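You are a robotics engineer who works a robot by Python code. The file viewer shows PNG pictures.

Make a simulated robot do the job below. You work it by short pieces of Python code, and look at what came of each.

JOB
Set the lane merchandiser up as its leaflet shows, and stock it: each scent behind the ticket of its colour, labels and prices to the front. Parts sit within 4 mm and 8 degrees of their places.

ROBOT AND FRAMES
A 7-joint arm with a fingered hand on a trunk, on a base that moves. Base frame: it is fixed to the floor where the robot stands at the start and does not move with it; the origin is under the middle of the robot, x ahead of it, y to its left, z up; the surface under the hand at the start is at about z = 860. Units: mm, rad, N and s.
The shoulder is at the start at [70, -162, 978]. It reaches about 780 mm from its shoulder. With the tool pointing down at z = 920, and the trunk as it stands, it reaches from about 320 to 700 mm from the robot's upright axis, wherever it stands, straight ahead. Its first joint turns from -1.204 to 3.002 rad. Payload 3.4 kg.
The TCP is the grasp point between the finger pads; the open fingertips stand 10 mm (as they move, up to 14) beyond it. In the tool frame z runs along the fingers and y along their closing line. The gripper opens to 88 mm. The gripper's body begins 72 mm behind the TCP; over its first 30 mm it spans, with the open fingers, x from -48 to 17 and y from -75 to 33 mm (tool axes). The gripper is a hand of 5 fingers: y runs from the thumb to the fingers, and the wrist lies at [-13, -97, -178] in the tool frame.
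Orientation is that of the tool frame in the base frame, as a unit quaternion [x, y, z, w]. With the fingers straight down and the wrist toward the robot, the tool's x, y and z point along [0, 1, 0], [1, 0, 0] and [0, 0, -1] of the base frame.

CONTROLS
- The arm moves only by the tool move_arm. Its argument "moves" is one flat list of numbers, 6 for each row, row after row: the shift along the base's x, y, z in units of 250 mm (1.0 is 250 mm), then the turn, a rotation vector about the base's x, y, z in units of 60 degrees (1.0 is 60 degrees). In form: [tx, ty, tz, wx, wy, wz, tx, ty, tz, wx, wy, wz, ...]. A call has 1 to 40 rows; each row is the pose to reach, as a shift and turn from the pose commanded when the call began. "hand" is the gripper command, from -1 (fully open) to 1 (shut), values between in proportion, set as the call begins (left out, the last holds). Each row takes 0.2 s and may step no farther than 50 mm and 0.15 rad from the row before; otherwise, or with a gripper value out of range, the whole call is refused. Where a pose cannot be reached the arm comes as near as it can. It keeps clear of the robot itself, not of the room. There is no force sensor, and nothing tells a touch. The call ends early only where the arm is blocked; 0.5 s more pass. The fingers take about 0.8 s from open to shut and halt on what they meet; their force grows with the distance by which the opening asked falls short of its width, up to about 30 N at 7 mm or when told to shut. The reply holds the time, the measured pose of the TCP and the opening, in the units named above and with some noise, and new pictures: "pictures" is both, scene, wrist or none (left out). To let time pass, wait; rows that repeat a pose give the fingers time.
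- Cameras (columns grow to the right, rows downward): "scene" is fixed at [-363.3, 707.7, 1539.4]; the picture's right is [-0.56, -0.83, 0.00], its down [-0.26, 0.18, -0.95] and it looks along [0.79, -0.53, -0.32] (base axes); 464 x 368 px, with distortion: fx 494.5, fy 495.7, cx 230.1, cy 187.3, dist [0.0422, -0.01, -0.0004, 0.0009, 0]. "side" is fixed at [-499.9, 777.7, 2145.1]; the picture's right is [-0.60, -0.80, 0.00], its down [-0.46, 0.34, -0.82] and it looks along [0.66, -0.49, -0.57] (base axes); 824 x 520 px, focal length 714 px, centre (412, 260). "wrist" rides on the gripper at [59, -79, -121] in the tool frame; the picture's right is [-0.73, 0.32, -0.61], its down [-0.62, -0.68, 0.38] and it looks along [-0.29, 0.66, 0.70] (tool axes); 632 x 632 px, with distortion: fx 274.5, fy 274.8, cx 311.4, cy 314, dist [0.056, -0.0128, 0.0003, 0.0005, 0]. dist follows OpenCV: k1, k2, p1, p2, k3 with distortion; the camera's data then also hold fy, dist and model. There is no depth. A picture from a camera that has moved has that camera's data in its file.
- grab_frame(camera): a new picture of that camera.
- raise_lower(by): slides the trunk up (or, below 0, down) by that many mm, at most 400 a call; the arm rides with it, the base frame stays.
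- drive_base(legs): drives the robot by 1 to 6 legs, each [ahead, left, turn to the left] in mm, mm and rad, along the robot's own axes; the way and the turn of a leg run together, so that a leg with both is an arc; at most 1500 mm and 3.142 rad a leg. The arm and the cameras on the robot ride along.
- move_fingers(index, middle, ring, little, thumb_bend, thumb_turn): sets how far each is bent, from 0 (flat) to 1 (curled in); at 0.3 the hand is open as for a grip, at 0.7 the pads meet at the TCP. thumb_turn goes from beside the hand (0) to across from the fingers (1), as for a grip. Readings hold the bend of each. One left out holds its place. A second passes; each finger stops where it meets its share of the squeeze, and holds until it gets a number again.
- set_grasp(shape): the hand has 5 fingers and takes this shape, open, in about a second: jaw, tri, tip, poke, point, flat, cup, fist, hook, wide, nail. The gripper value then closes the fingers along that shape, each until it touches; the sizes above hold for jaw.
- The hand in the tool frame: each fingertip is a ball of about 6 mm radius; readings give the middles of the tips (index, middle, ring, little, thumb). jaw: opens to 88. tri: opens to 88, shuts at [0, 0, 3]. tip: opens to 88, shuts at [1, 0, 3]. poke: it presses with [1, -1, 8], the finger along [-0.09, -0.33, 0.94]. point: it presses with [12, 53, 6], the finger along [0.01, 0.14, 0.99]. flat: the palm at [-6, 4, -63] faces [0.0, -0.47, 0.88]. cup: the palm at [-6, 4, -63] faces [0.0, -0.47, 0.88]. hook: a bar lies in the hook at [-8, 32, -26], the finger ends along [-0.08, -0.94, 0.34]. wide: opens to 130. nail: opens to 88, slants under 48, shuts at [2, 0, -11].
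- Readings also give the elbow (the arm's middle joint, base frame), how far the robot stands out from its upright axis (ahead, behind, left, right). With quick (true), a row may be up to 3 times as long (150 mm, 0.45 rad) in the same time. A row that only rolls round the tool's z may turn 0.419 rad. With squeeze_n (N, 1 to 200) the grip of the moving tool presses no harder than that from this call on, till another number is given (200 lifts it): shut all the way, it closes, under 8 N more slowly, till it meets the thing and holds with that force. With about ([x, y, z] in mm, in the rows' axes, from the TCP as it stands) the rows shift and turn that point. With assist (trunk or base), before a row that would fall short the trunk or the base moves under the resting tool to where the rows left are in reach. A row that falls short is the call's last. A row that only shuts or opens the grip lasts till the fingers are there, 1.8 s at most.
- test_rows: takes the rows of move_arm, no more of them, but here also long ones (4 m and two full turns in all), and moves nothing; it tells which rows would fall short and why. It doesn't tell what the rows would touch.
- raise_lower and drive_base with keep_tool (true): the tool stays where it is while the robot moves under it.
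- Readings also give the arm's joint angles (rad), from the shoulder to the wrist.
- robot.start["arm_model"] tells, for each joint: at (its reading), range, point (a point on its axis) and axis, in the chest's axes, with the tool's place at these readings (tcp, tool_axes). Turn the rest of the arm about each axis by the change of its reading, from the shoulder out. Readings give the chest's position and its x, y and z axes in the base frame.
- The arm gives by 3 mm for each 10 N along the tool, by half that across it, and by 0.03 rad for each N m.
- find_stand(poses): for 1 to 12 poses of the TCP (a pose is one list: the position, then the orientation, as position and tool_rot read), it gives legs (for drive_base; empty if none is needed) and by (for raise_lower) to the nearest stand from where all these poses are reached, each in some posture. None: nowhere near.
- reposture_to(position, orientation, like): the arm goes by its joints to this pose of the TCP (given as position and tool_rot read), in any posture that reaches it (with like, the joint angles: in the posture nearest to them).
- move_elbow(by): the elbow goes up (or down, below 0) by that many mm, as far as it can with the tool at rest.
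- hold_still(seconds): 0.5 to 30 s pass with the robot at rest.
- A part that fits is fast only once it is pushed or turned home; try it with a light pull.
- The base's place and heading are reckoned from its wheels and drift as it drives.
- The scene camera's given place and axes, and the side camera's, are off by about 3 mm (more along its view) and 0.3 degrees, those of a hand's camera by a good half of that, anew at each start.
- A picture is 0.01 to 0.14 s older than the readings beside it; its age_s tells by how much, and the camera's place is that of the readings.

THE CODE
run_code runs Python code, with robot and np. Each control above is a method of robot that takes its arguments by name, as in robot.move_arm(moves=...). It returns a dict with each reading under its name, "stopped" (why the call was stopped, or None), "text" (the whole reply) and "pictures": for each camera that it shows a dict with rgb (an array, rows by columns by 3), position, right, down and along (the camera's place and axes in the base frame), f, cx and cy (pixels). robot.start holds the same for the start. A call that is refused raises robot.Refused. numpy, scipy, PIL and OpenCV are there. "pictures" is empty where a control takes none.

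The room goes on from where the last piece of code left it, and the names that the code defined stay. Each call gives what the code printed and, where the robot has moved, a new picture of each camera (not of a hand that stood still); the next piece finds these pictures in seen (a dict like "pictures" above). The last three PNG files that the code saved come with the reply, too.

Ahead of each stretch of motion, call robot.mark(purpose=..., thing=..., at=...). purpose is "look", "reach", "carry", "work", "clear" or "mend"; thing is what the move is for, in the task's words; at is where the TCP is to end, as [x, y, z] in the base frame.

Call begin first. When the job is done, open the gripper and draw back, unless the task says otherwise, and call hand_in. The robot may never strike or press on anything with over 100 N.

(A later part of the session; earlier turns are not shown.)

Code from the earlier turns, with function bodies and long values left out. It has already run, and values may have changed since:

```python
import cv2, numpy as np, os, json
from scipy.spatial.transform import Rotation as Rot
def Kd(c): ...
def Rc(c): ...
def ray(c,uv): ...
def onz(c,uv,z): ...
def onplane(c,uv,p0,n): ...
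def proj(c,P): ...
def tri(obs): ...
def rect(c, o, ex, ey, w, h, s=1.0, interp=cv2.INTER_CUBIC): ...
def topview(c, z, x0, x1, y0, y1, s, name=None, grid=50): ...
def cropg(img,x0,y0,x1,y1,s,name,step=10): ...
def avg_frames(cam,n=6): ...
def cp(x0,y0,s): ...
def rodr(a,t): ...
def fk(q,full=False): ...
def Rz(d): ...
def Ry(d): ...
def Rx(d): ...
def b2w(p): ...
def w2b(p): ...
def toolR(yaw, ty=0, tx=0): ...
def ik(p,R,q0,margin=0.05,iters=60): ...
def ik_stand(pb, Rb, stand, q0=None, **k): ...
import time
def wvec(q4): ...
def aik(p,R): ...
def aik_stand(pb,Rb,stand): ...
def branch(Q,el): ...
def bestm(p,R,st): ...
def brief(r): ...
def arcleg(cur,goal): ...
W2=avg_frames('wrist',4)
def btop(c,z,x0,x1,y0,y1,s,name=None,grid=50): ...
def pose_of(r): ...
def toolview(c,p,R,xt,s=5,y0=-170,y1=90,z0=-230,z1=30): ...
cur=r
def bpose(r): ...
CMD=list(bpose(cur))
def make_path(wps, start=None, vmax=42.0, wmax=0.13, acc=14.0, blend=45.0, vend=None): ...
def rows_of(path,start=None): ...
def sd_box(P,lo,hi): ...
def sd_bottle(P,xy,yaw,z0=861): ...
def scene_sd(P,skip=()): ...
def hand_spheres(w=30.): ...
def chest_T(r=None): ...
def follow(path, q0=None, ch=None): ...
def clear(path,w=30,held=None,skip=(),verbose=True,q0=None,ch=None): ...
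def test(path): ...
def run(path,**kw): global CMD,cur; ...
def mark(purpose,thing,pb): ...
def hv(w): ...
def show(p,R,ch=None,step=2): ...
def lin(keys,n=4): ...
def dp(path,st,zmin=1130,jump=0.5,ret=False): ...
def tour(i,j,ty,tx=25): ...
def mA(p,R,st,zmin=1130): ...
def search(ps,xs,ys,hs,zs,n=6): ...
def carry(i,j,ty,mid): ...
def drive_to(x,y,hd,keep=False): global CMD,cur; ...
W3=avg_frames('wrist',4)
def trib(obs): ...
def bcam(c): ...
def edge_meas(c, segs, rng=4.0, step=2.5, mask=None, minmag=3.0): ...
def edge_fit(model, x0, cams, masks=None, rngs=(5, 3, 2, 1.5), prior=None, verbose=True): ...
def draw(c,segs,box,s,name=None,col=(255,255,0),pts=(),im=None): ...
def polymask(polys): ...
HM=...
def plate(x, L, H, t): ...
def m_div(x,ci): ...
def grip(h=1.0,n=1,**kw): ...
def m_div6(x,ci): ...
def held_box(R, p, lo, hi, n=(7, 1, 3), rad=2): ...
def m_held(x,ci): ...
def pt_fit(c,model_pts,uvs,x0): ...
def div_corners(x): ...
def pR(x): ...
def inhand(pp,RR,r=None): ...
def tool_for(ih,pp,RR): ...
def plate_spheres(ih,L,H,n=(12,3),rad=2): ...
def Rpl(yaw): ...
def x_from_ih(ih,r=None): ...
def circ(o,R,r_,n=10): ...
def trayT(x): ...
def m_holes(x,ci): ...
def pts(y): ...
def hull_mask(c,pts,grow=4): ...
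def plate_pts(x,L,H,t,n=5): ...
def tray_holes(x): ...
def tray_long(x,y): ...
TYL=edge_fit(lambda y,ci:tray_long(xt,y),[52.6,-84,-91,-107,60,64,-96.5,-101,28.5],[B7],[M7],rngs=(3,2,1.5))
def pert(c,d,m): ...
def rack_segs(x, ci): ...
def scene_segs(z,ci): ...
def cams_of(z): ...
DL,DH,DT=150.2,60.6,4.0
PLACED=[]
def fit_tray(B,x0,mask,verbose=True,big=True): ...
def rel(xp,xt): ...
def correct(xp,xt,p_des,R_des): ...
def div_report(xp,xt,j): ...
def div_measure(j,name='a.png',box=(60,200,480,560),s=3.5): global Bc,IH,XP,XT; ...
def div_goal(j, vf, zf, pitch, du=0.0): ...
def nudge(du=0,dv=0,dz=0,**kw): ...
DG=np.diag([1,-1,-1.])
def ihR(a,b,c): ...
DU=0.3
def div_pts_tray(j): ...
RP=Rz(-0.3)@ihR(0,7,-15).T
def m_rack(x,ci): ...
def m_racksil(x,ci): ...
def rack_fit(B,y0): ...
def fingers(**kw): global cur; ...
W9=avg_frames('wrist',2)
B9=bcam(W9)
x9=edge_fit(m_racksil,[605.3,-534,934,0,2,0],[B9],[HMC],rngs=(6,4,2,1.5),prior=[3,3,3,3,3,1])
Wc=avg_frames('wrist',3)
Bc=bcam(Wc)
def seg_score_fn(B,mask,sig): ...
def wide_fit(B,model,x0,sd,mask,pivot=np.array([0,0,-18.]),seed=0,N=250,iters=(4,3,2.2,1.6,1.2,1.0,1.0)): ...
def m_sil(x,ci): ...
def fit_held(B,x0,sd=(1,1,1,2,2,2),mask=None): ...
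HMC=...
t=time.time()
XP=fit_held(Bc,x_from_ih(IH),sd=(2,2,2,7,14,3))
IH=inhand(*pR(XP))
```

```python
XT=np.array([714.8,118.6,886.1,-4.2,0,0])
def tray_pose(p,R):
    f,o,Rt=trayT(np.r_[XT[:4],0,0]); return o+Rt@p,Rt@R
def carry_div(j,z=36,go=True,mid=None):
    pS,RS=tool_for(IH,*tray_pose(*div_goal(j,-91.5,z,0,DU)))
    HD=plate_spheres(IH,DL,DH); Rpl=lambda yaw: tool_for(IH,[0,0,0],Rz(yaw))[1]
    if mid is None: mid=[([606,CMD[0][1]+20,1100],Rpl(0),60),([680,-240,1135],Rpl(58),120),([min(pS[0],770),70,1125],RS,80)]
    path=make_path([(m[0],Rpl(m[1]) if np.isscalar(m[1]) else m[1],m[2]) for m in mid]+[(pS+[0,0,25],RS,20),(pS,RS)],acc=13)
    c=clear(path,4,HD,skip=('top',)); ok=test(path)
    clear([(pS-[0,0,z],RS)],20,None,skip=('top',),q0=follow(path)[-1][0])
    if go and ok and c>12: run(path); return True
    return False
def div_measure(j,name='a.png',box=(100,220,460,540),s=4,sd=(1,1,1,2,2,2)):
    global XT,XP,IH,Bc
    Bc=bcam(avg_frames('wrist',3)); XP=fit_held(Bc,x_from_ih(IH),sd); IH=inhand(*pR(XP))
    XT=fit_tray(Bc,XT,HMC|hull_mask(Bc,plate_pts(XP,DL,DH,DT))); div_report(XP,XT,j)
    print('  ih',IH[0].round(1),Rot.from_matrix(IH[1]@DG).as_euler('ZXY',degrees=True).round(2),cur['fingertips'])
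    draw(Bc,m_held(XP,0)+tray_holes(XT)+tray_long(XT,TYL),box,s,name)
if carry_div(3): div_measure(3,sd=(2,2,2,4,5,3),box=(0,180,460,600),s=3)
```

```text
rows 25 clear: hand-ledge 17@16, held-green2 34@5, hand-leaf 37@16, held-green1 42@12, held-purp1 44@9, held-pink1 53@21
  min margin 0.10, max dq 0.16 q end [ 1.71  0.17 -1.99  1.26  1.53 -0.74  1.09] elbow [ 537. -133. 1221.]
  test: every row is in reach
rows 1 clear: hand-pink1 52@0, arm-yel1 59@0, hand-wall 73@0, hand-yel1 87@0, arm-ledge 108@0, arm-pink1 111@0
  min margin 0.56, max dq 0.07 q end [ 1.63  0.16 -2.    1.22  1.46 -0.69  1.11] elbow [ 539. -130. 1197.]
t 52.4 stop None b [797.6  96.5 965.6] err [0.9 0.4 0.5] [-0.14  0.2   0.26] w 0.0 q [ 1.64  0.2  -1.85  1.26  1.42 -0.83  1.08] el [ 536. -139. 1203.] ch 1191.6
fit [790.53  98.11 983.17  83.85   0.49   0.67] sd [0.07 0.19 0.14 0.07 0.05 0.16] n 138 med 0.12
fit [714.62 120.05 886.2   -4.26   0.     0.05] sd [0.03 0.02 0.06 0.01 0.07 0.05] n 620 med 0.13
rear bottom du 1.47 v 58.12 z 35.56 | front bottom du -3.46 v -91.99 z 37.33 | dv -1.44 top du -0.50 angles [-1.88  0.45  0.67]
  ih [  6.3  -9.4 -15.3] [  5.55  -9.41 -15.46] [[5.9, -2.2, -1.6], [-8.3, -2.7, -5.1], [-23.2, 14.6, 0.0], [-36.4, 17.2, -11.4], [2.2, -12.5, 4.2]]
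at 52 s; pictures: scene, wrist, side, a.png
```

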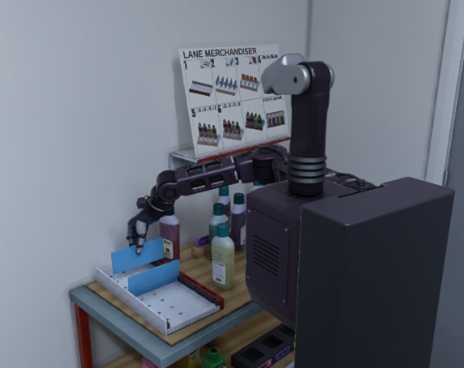

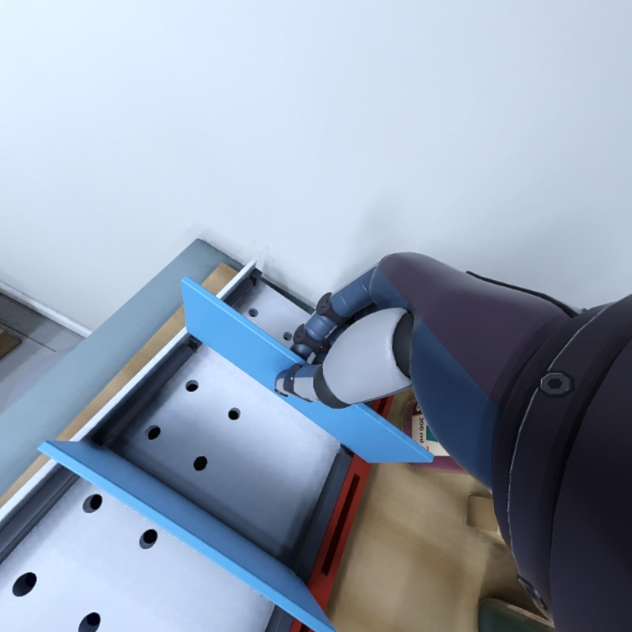

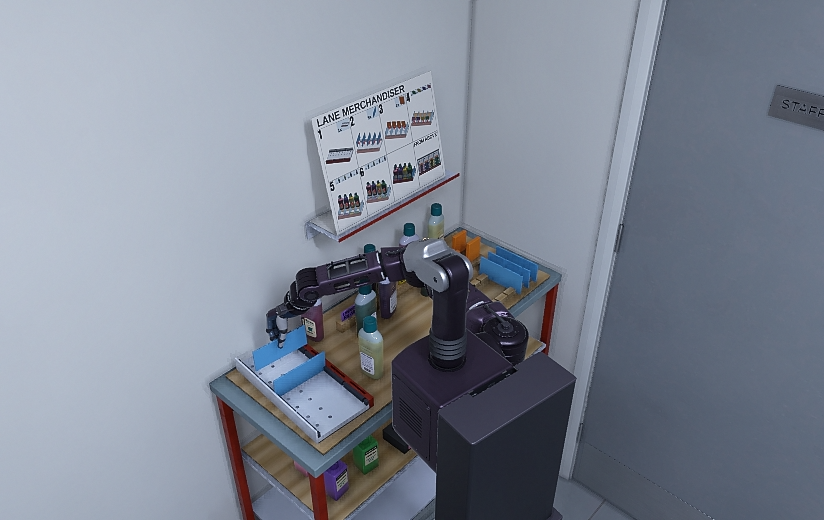

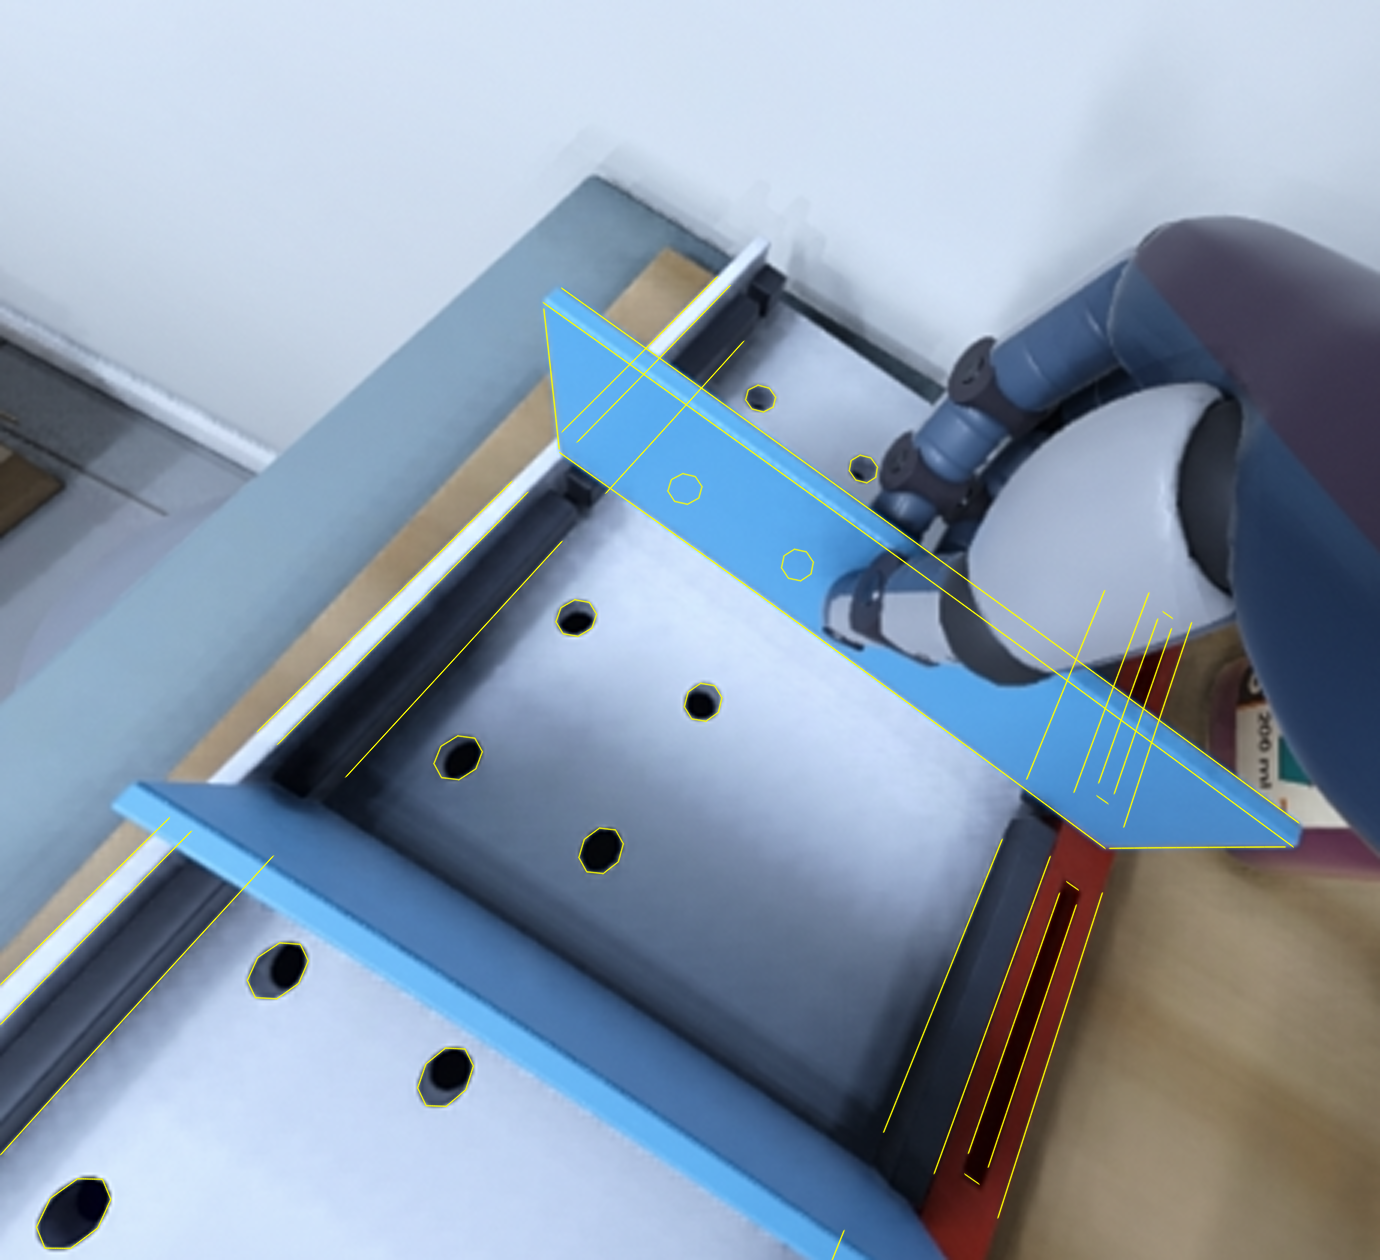

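```python
def div_to(j,vf,z,pitch=0,du=None,acc=8,pre=None):
    A=correct(XP,XT,*div_goal(j,vf,z,pitch,DU if du is None else du))
    if pre is not None:
        A0=correct(XP,XT,*div_goal(j,vf,pre,pitch,DU if du is None else du)); return run(make_path([(A0[0],A0[1],3),A],acc=acc))
    return run(make_path([A],acc=acc))
div_to(3,-92.1,17.5,pre=29); div_measure(3)
```

```text
t 53.7 stop None b [795.4  95.8 947.3] err [-2.2  0.1  1.1] [0.13 0.06 0.13] w 0.0 q [ 1.59  0.21 -1.85  1.25  1.4  -0.78  1.04] el [ 535. -140. 1189.] ch 1191.6
fit [790.9   94.24 963.51  85.64  -0.04  -0.28] sd [0.06 0.18 0.12 0.07 0.04 0.16] n 138 med 0.07
fit [715.25 117.63 886.01  -4.26   0.07  -0.01] sd [0.03 0.03 0.06 0.01 0.07 0.04] n 599 med 0.12
rear bottom du -0.40 v 57.70 z 17.17 | front bottom du -0.66 v -92.50 z 16.64 | dv -1.90 top du -0.56 angles [-0.1  -0.03 -0.2 ]
  ih [  3.3  -6.7 -15.2] [  5.52  -9.37 -15.48] [[5.9, -2.2, -1.6], [-8.3, -2.7, -5.1], [-23.2, 14.6, 0.0], [-36.4, 17.2, -11.4], [2.2, -12.5, 4.2]]
at 54 s; pictures: scene, wrist, side, a.png
```

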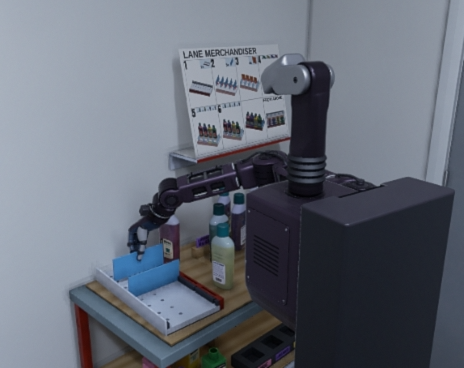

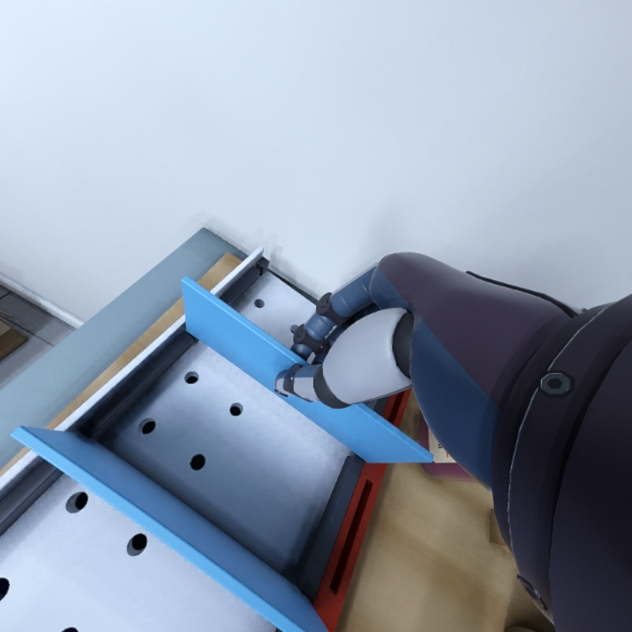

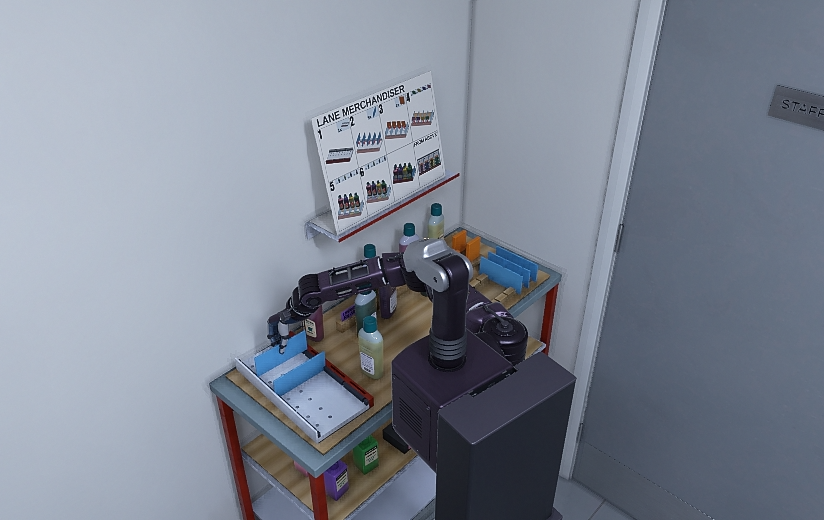

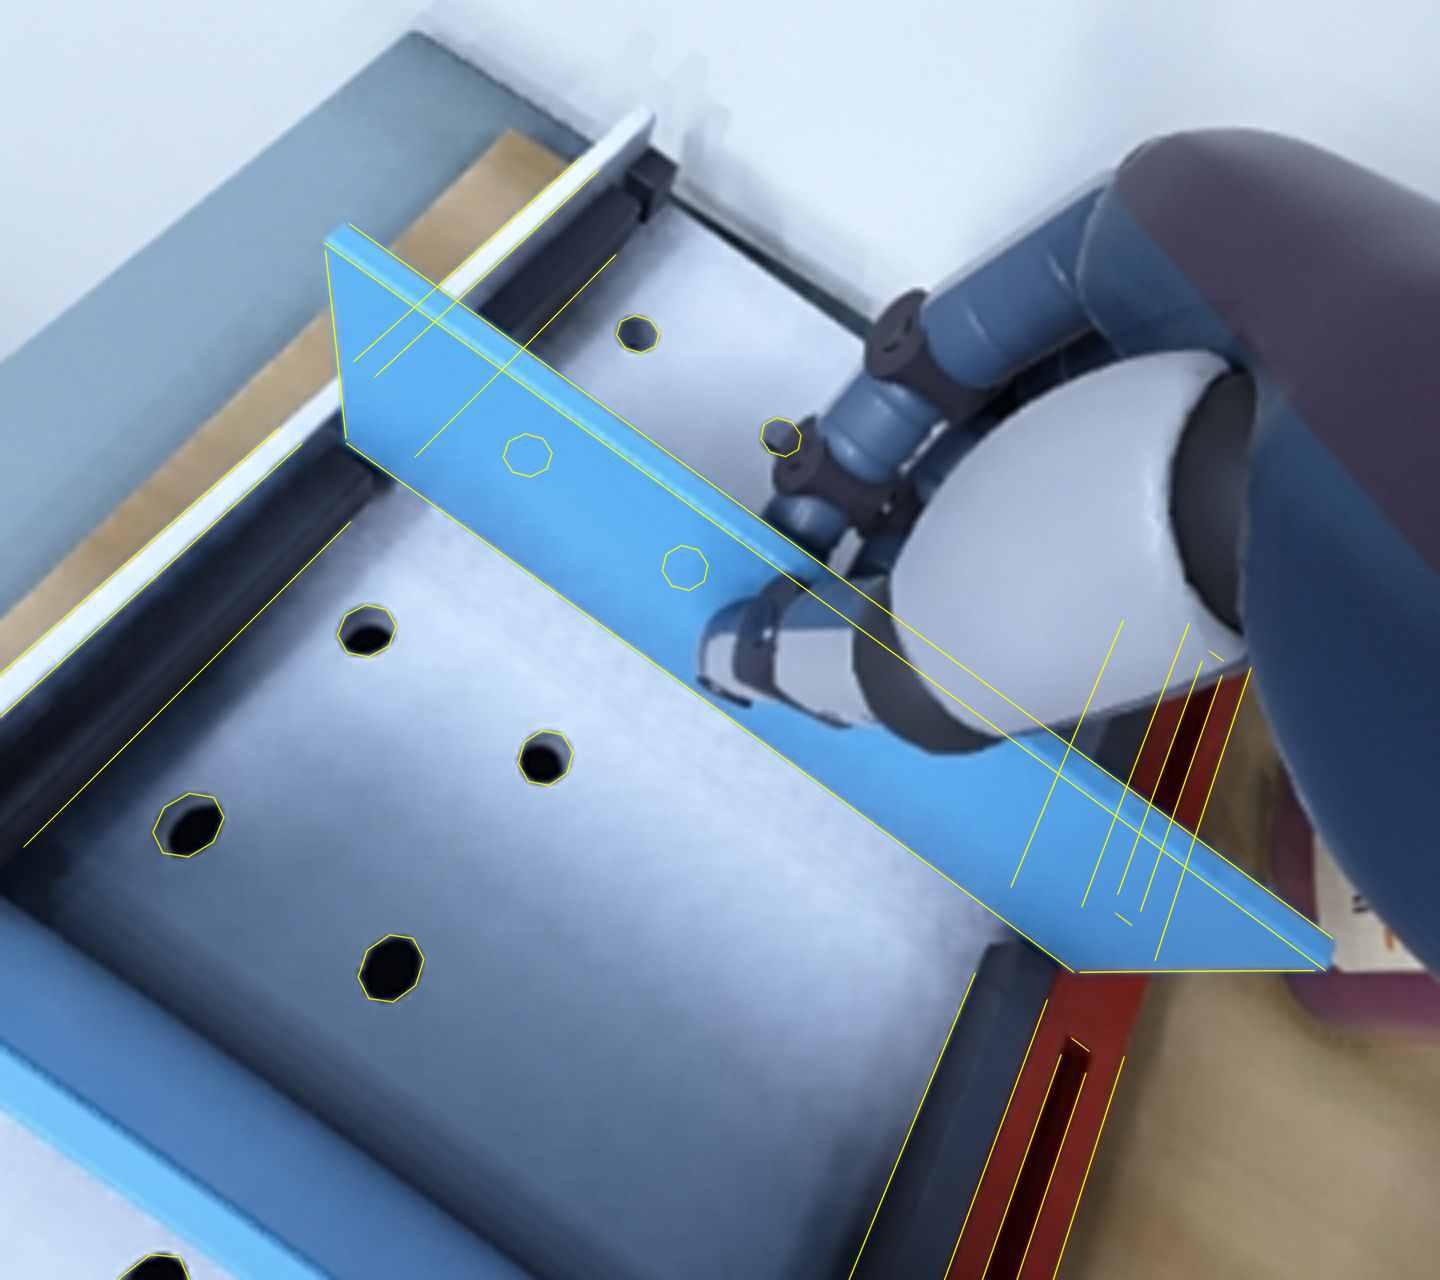

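```python
def div_enter(j,du=0.2,vf=-90.1,z=10.5):
    z0=rel(XP,XT)[0][2]-DH
    A=correct(XP,XT,*div_goal(j,vf,max(z0-0.5,16.0),0,du)); Bq=correct(XP,XT,*div_goal(j,vf,z,0,du))
    run([A,A]+make_path([Bq],start=A,acc=3))
div_enter(3); div_measure(3)
```

```text
t 55.5 stop None b [798.2  99.3 940.5] err [-0.3  1.1  0.7] [0.33 0.01 0.03] w 0.0 q [ 1.57  0.2  -1.85  1.23  1.4  -0.78  1.04] el [ 538. -137. 1186.] ch 1191.6
fit [792.37  98.89 957.78  85.56   0.02  -0.09] sd [0.05 0.17 0.12 0.06 0.04 0.16] n 137 med 0.06
fit [715.47 119.7  886.51  -4.27   0.05   0.03] sd [0.03 0.03 0.06 0.01 0.07 0.04] n 609 med 0.11
rear bottom du 0.69 v 60.17 z 10.76 | front bottom du 0.23 v -90.03 z 10.67 | dv 0.57 top du 0.46 angles [-0.18 -0.   -0.03]
  ih [  4.7  -8.1 -15.7] [  5.62  -9.33 -15.65] [[5.9, -2.2, -1.6], [-8.3, -2.7, -5.1], [-23.2, 14.6, 0.0], [-36.4, 17.2, -11.4], [2.2, -12.5, 4.2]]
at 56 s; pictures: scene, wrist, side, a.png
```

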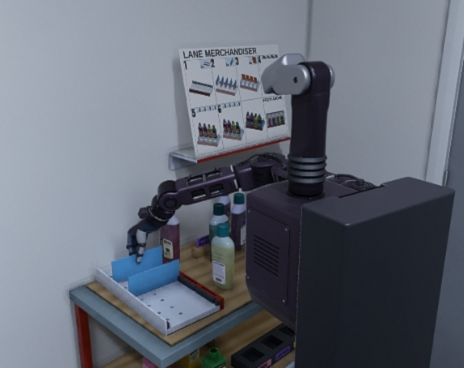

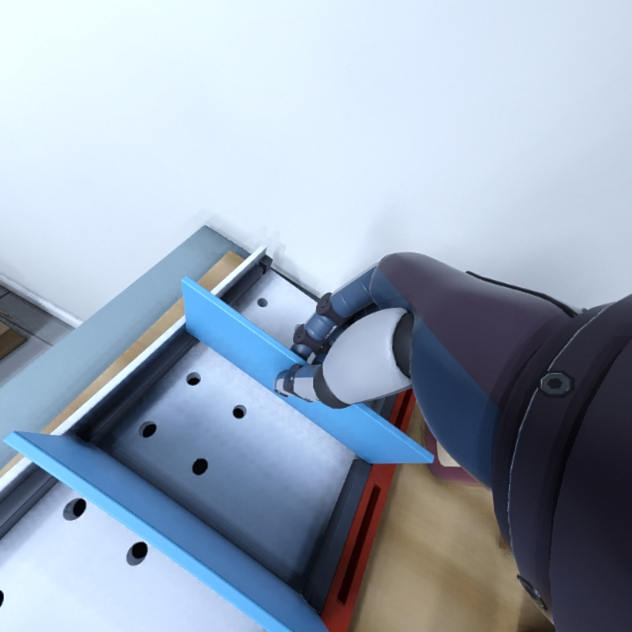

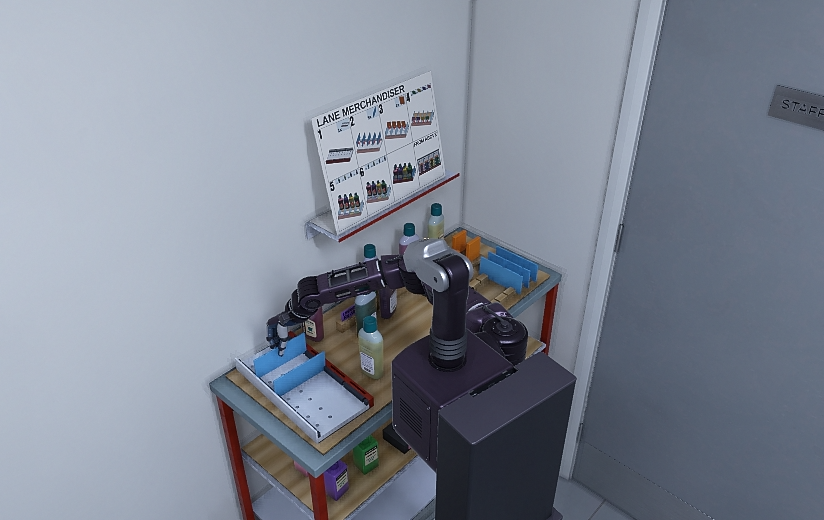

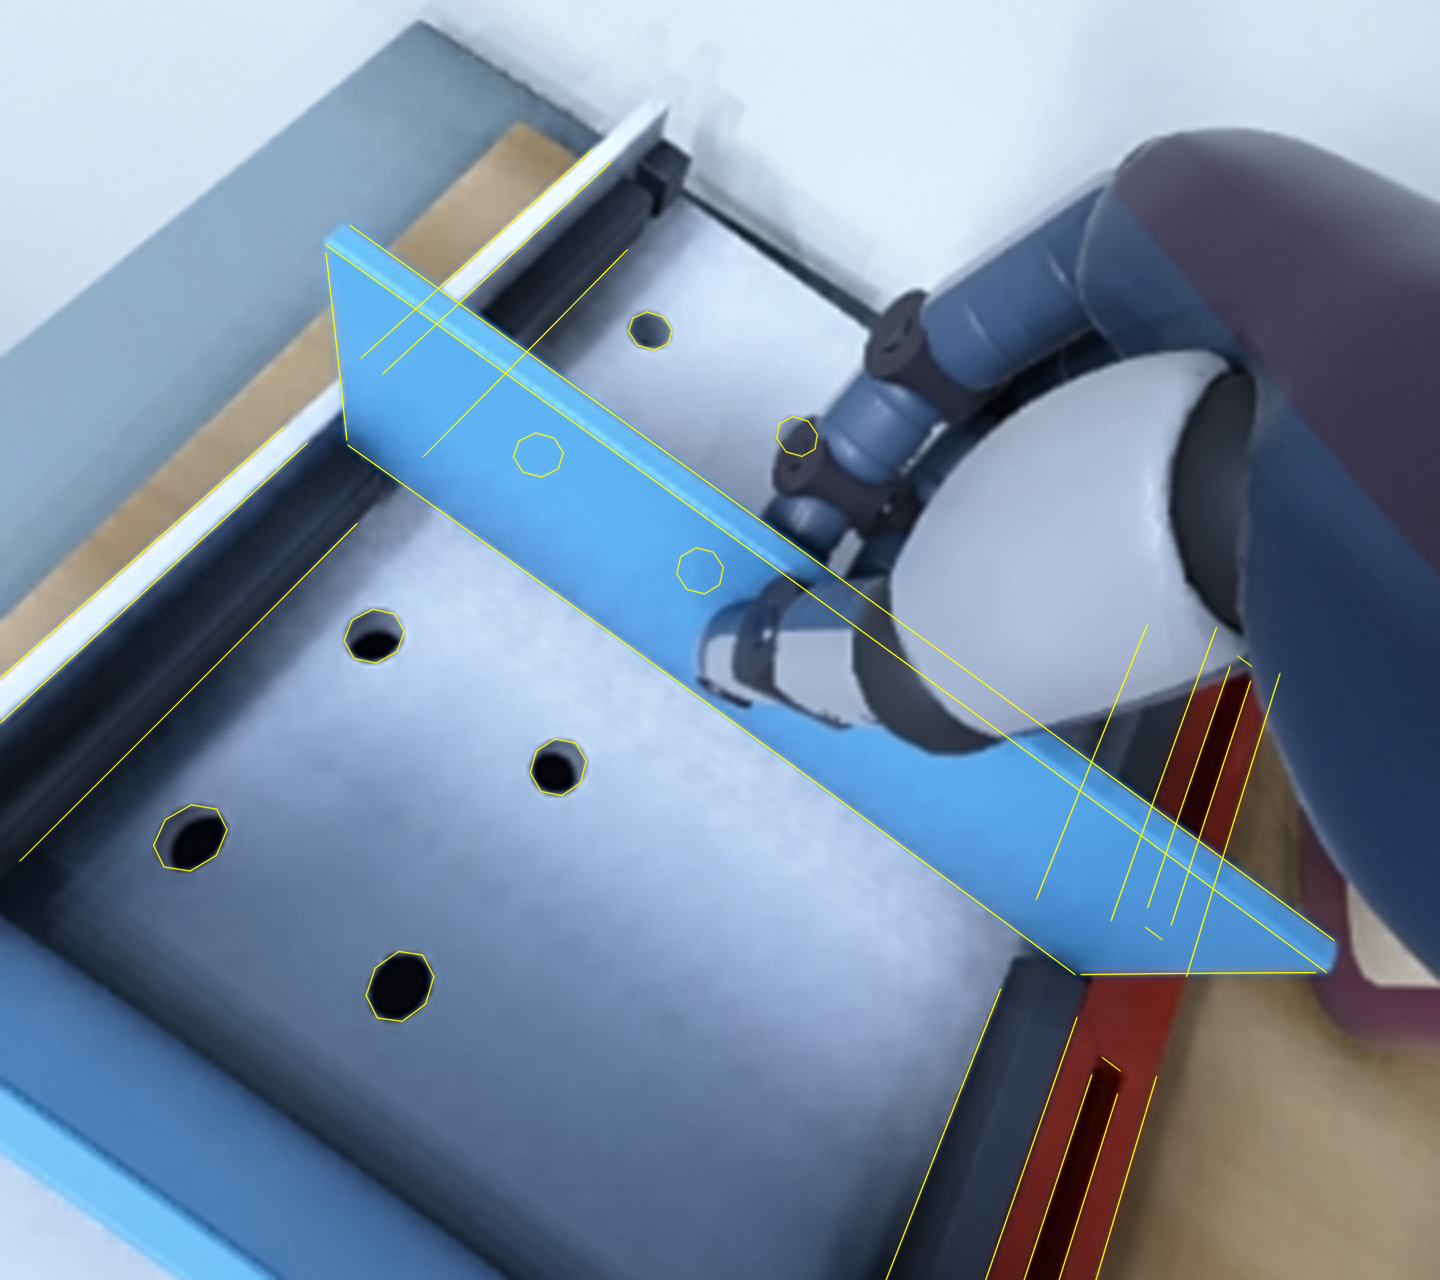

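```python
mark('work','second divider',CMD[0]-[0,0,12])
div_to(3,-90.4,-1.5,du=0.3,acc=5); div_measure(3,name=None)
mark('clear','second divider',CMD[0]+[0,0,60])
grip(hv(28)); PLACED.append(div_pts_tray(3))
Bc=bcam(avg_frames('wrist',3))
cropg(Bc['rgb'],0,200,320,440,4.5,'a.png',20)
btop(avg_frames('wrist',1),860,800,960,60,260,6,'b.png',10)
```

```text
t 56.8 stop None b [797.7  98.1 930.3] err [-0.7  0.2  2.7] [ 0.46 -0.09 -0.08] w 0.0 q [ 1.58  0.18 -1.89  1.22  1.41 -0.74  1.04] el [ 538. -134. 1181.] ch 1189.4
fit [791.8   97.09 946.52  85.72  -0.2    0.26] sd [0.06 0.21 0.13 0.08 0.05 0.2 ] n 128 med 0.09
fit [715.55 117.7  886.22  -4.2    0.06   0.02] sd [0.03 0.03 0.06 0.01 0.06 0.04] n 642 med 0.12
rear bottom du 0.11 v 59.85 z -0.67 | front bottom du -0.09 v -90.34 z 0.16 | dv 0.26 top du -0.22 angles [-0.07 -0.21  0.32]
  ih [  3.9  -8.  -14.8] [  5.49  -9.43 -16.11] [[5.9, -2.2, -1.6], [-7.2, -1.8, -6.6], [-23.2, 14.6, 0.0], [-36.4, 17.2, -11.4], [2.2, -12.5, 4.2]]
t 58.2 stop None b [798.4  99.5 928.2] err [0.  1.6 0.6] [ 0.2  -0.14 -0.16] w 28.0 q [ 1.57  0.18 -1.89  1.22  1.4  -0.74  1.04] el [ 538. -134. 1181.] ch 1189.3
  tips [[4.3, 20.1, 3.3], [-9.0, 19.1, 3.4], [-23.2, 19.1, -0.2], [-35.9, 23.3, -10.5], [0.3, -21.3, 3.1]] [0.58, 0.58, 0.57, 0.57, 0.58, 1.0]
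at 58 s; pictures: scene, wrist, side, a.png, b.png
```

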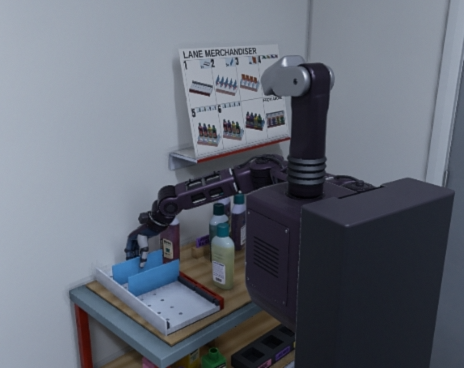

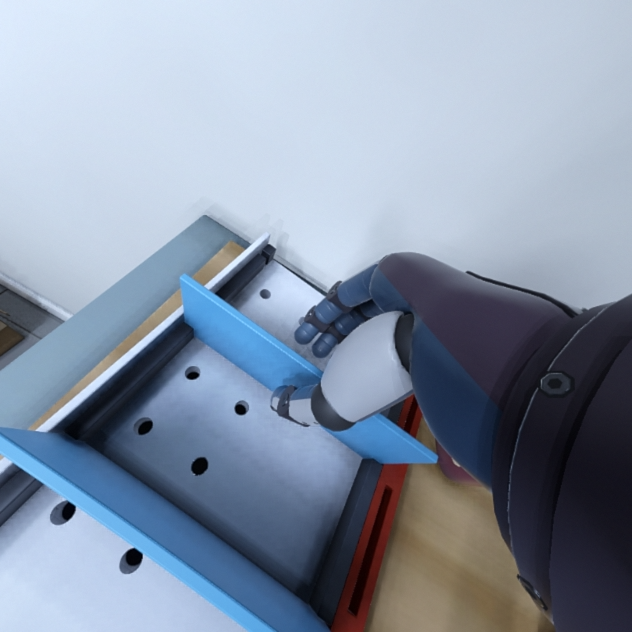

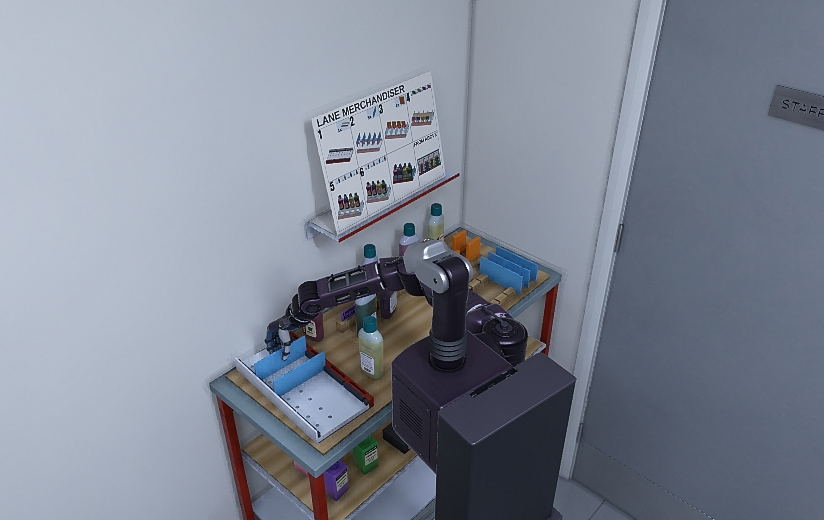

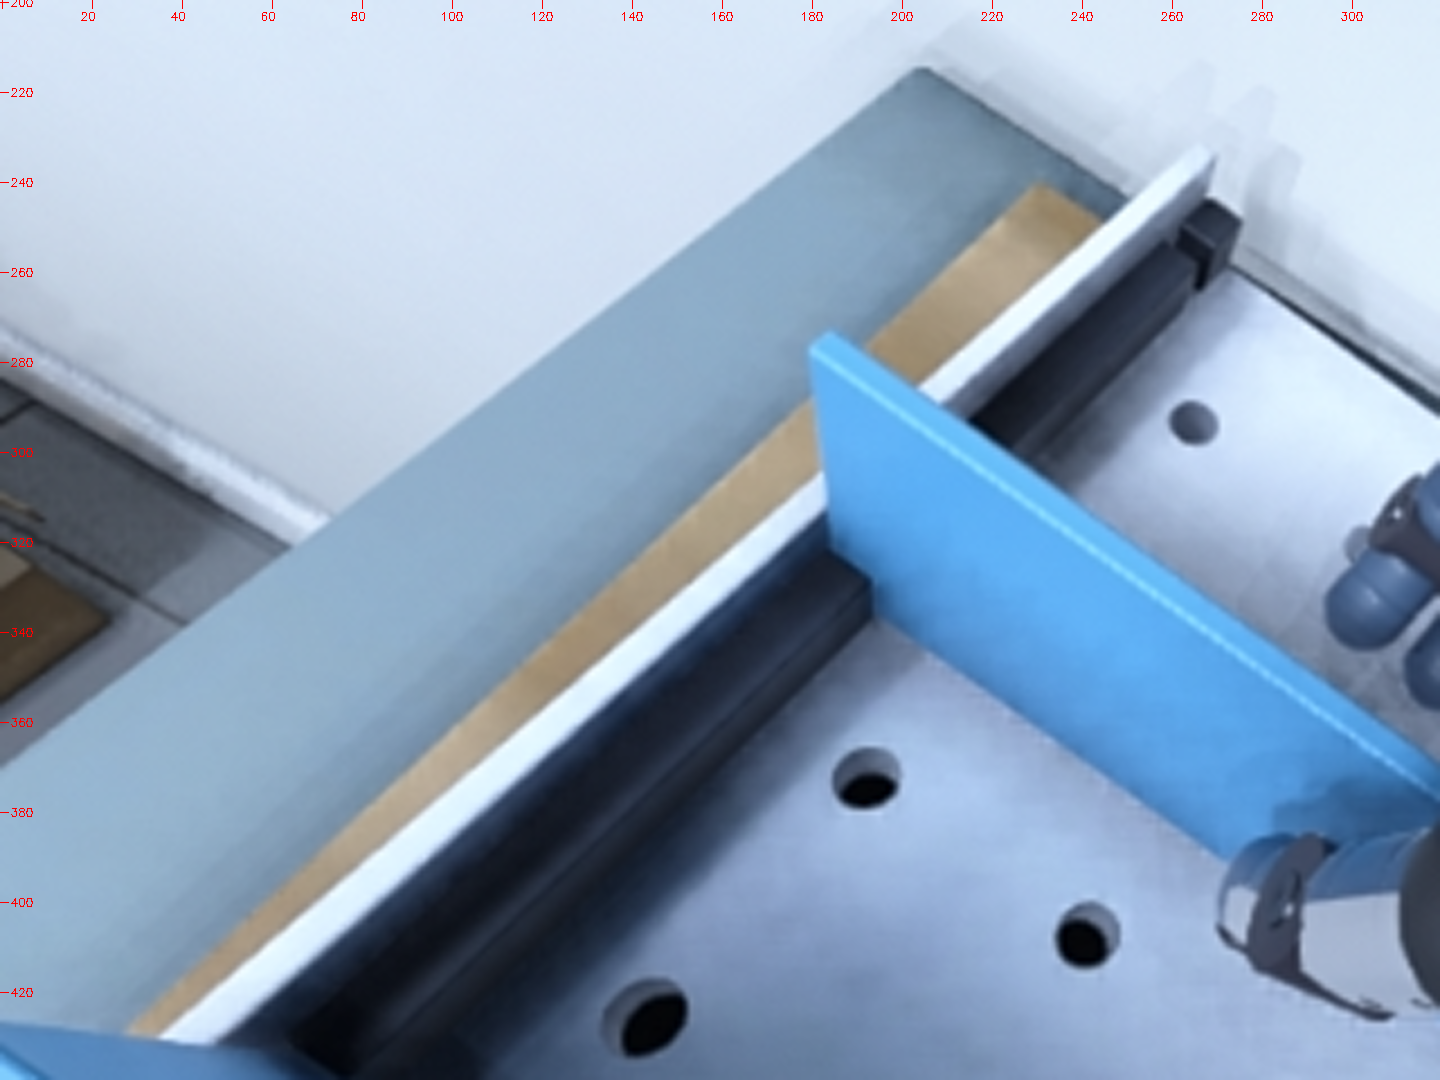

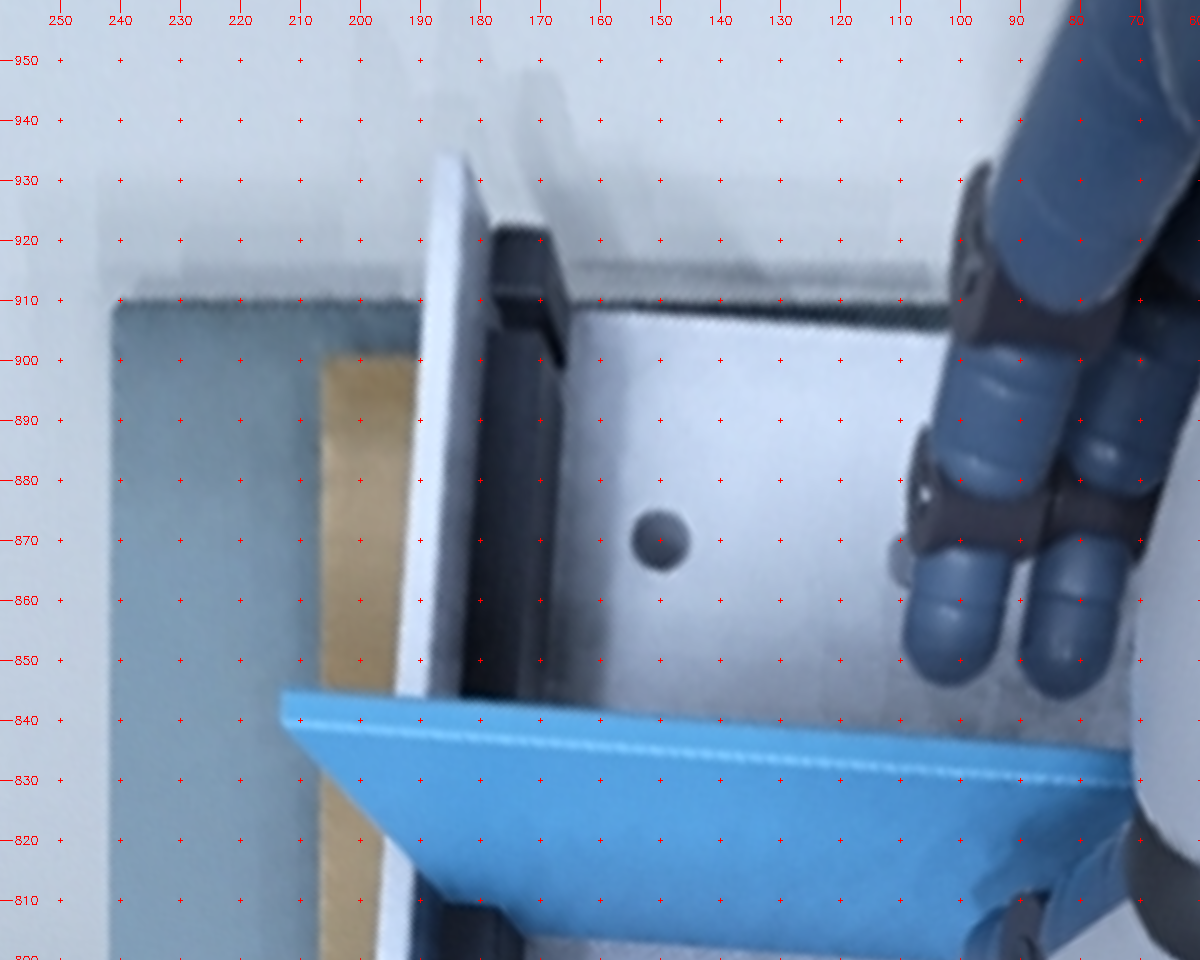

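```python
a=cp(0,200,4.5)
for uv in(a(290,545),a(10,375)): print('floor line',onz(Bc,uv,0).round())
for uv in(a(330,515),a(5,325)): print('skirting top',[onz(Bc,uv,z).round() for z in(70,100)])
print(Bc['position'])
# ledge's back corner from the hand pictures
cropg(W2['rgb'],230,340,330,440,8,'a.png',10); cropg(W3['rgb'],180,260,280,360,8,'b.png',10)
```

```text
floor line [904. 763.   0.]
floor line [910. 989.   0.]
skirting top [array([923., 720.,  70.]), array([917., 702., 100.])]
skirting top [array([924., 965.,  70.]), array([919., 939., 100.])]
[ 736.17  115.84 1069.8 ]
at 58 s; pictures: a.png, b.png
```

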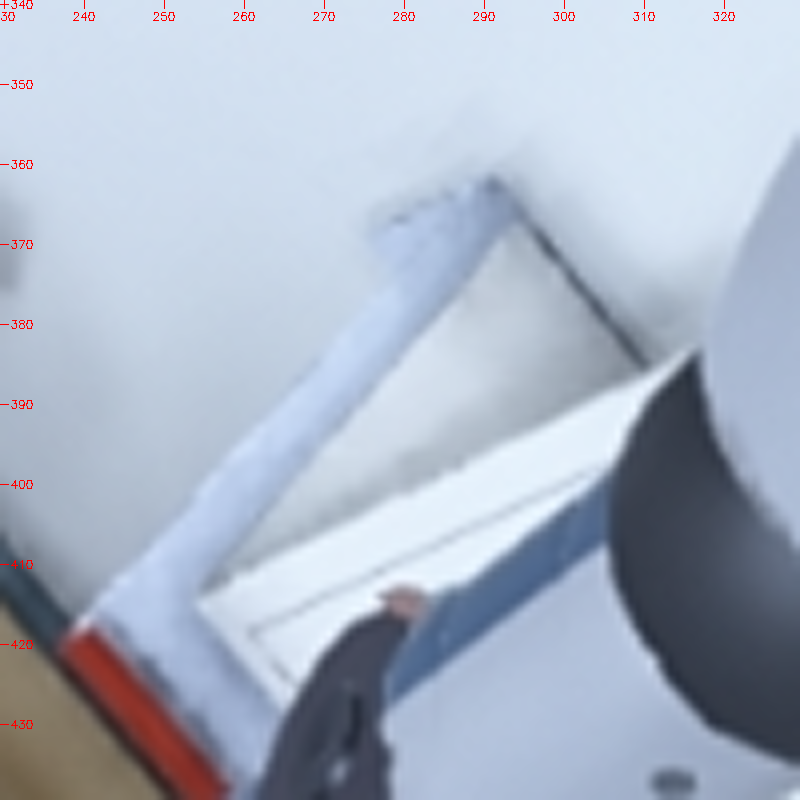

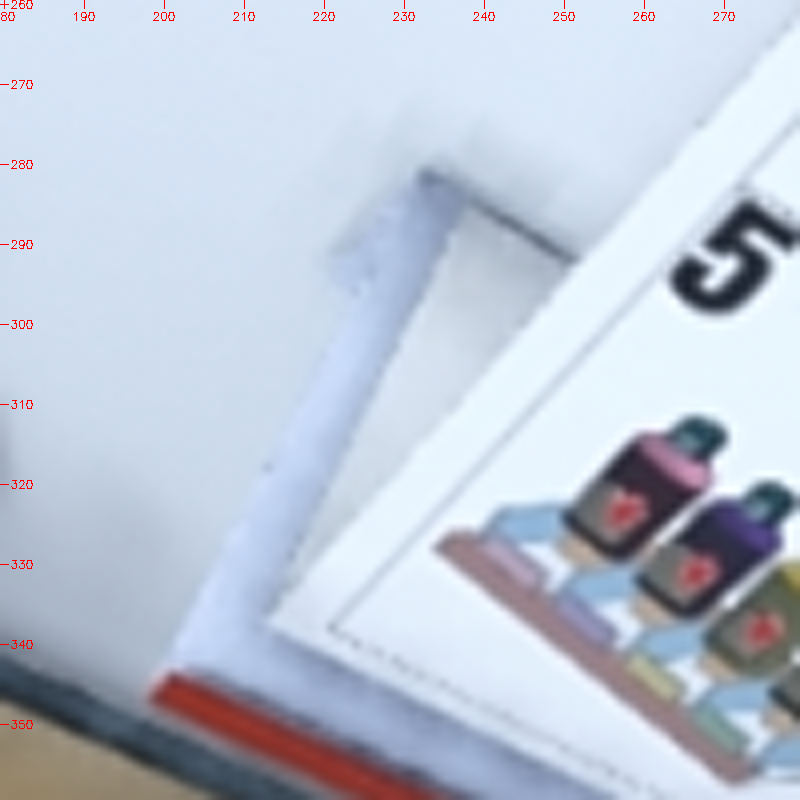

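```python
WALLX=915
def to_rack(yd,xmid=680):
    Rnow=CMD[1]
    path=make_path([(CMD[0]+[0,0,75],Rnow,40),([min(CMD[0][0],725),50,1100],Rz(55)@Rz(25)@RP,70),([xmid,-240,1112],Rz(55)@RP,120),([610,yd+35,1075],RP,80),([605,yd,962],RP)],acc=14)
    c=clear(path,20,skip=('top',)); ok=test(path); return path,c,ok
def rack_look(yd):
    global XR,Bc
    Bc=bcam(avg_frames('wrist',3))
    x=wide_fit(Bc,m_racksil,np.array([605,yd,934,-0.2,0,0]),np.array([1.5,1.5,1,.3,4,.2]),HM,pivot=np.array([0,0,-DH]),N=150)
    XR=edge_fit(m_racksil,x,[Bc],[HM],rngs=(2,1.5),prior=[3,3,3,3,3,1]); draw(Bc,m_rack(XR,0),(140,230,440,520),3.5,'a.png')
    pp,RR=pR(XR); print('bottom',pp+RR@[0,0,-DH],'top',pp)
path,c,ok=to_rack(-572)
if ok and c>15:
    mark('reach','third divider',[605,-572,920])
    run(path[:5]); run(path[5:],hand=hv(19)) if False else None
```

```text
rows 25 clear: hand-green1 53@9, hand-pink1 53@0, hand-ledge 59@9, arm-yel1 60@0, hand-yel1 72@8, hand-purp1 72@12
  min margin 0.18, max dq 0.26 q end [ 1.74  1.19 -2.14  1.11  0.97 -0.92  1.78] elbow [ 324. -347. 1197.]
  test: every row is in reach
t 59.7 stop None b [ 760.    71.6 1055.5] err [ 1.5 -0.1 -0. ] [ 0.14 -0.37  0.09] w 27.9 q [ 1.88  0.38 -1.87  1.68  1.22 -0.93  1.5 ] el [ 504. -189. 1271.] ch 1189.7
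at 60 s; pictures: scene, wrist, side
```

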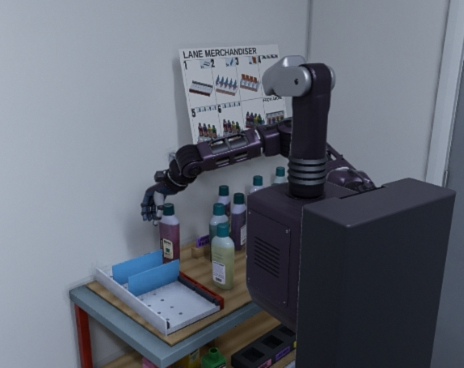

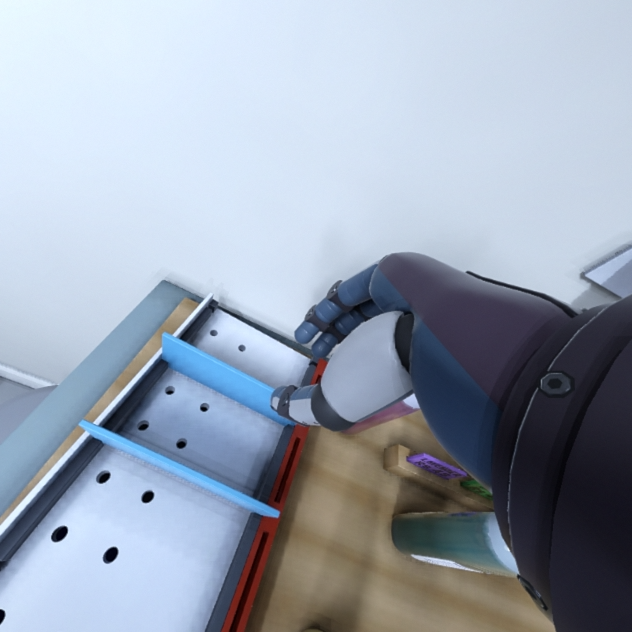

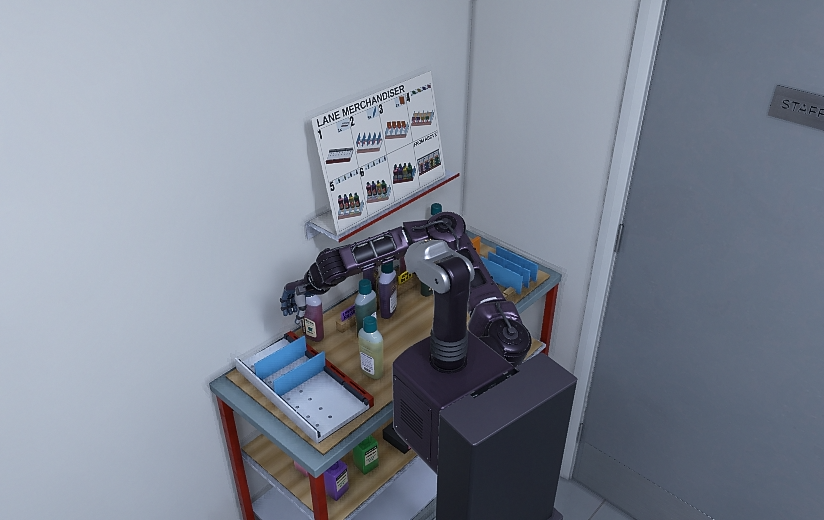

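```python
yd=-572
path=make_path([([722,20,1105],Rz(78)@RP,60),([680,-240,1112],Rz(55)@RP,120),([610,yd+35,1075],RP,80),([605,yd,962],RP)],acc=14)
c=clear(path,20,skip=('top',))
if c>15: run(path,hand=hv(19)); rack_look(yd)
```

```text
rows 21 clear: hand-green1 55@6, hand-ledge 56@5, hand-purp1 73@9, hand-pink1 74@0, hand-leaf 75@5, hand-yel1 75@4
  min margin 0.14, max dq 0.15 q end [ 1.74  1.19 -2.14  1.11  0.97 -0.92  1.78] elbow [ 324. -348. 1197.]
t 64.4 stop None b [ 604.9 -572.   961.8] err [-0.1  0.  -0.2] [0.22 0.15 0.23] w 18.2 q [ 1.74  1.2  -2.13  1.13  0.96 -0.93  1.78] el [ 322. -347. 1198.] ch 1191.4
fit [ 605.08 -576.27  934.61   -0.12    3.47   -0.  ] sd [0.13 0.08 0.13 0.09 0.06 0.13] n 123 med 0.04
bottom [ 605.09 -572.6   874.12] top [ 605.08 -576.27  934.61]
at 64 s; pictures: scene, wrist, side, a.png
```

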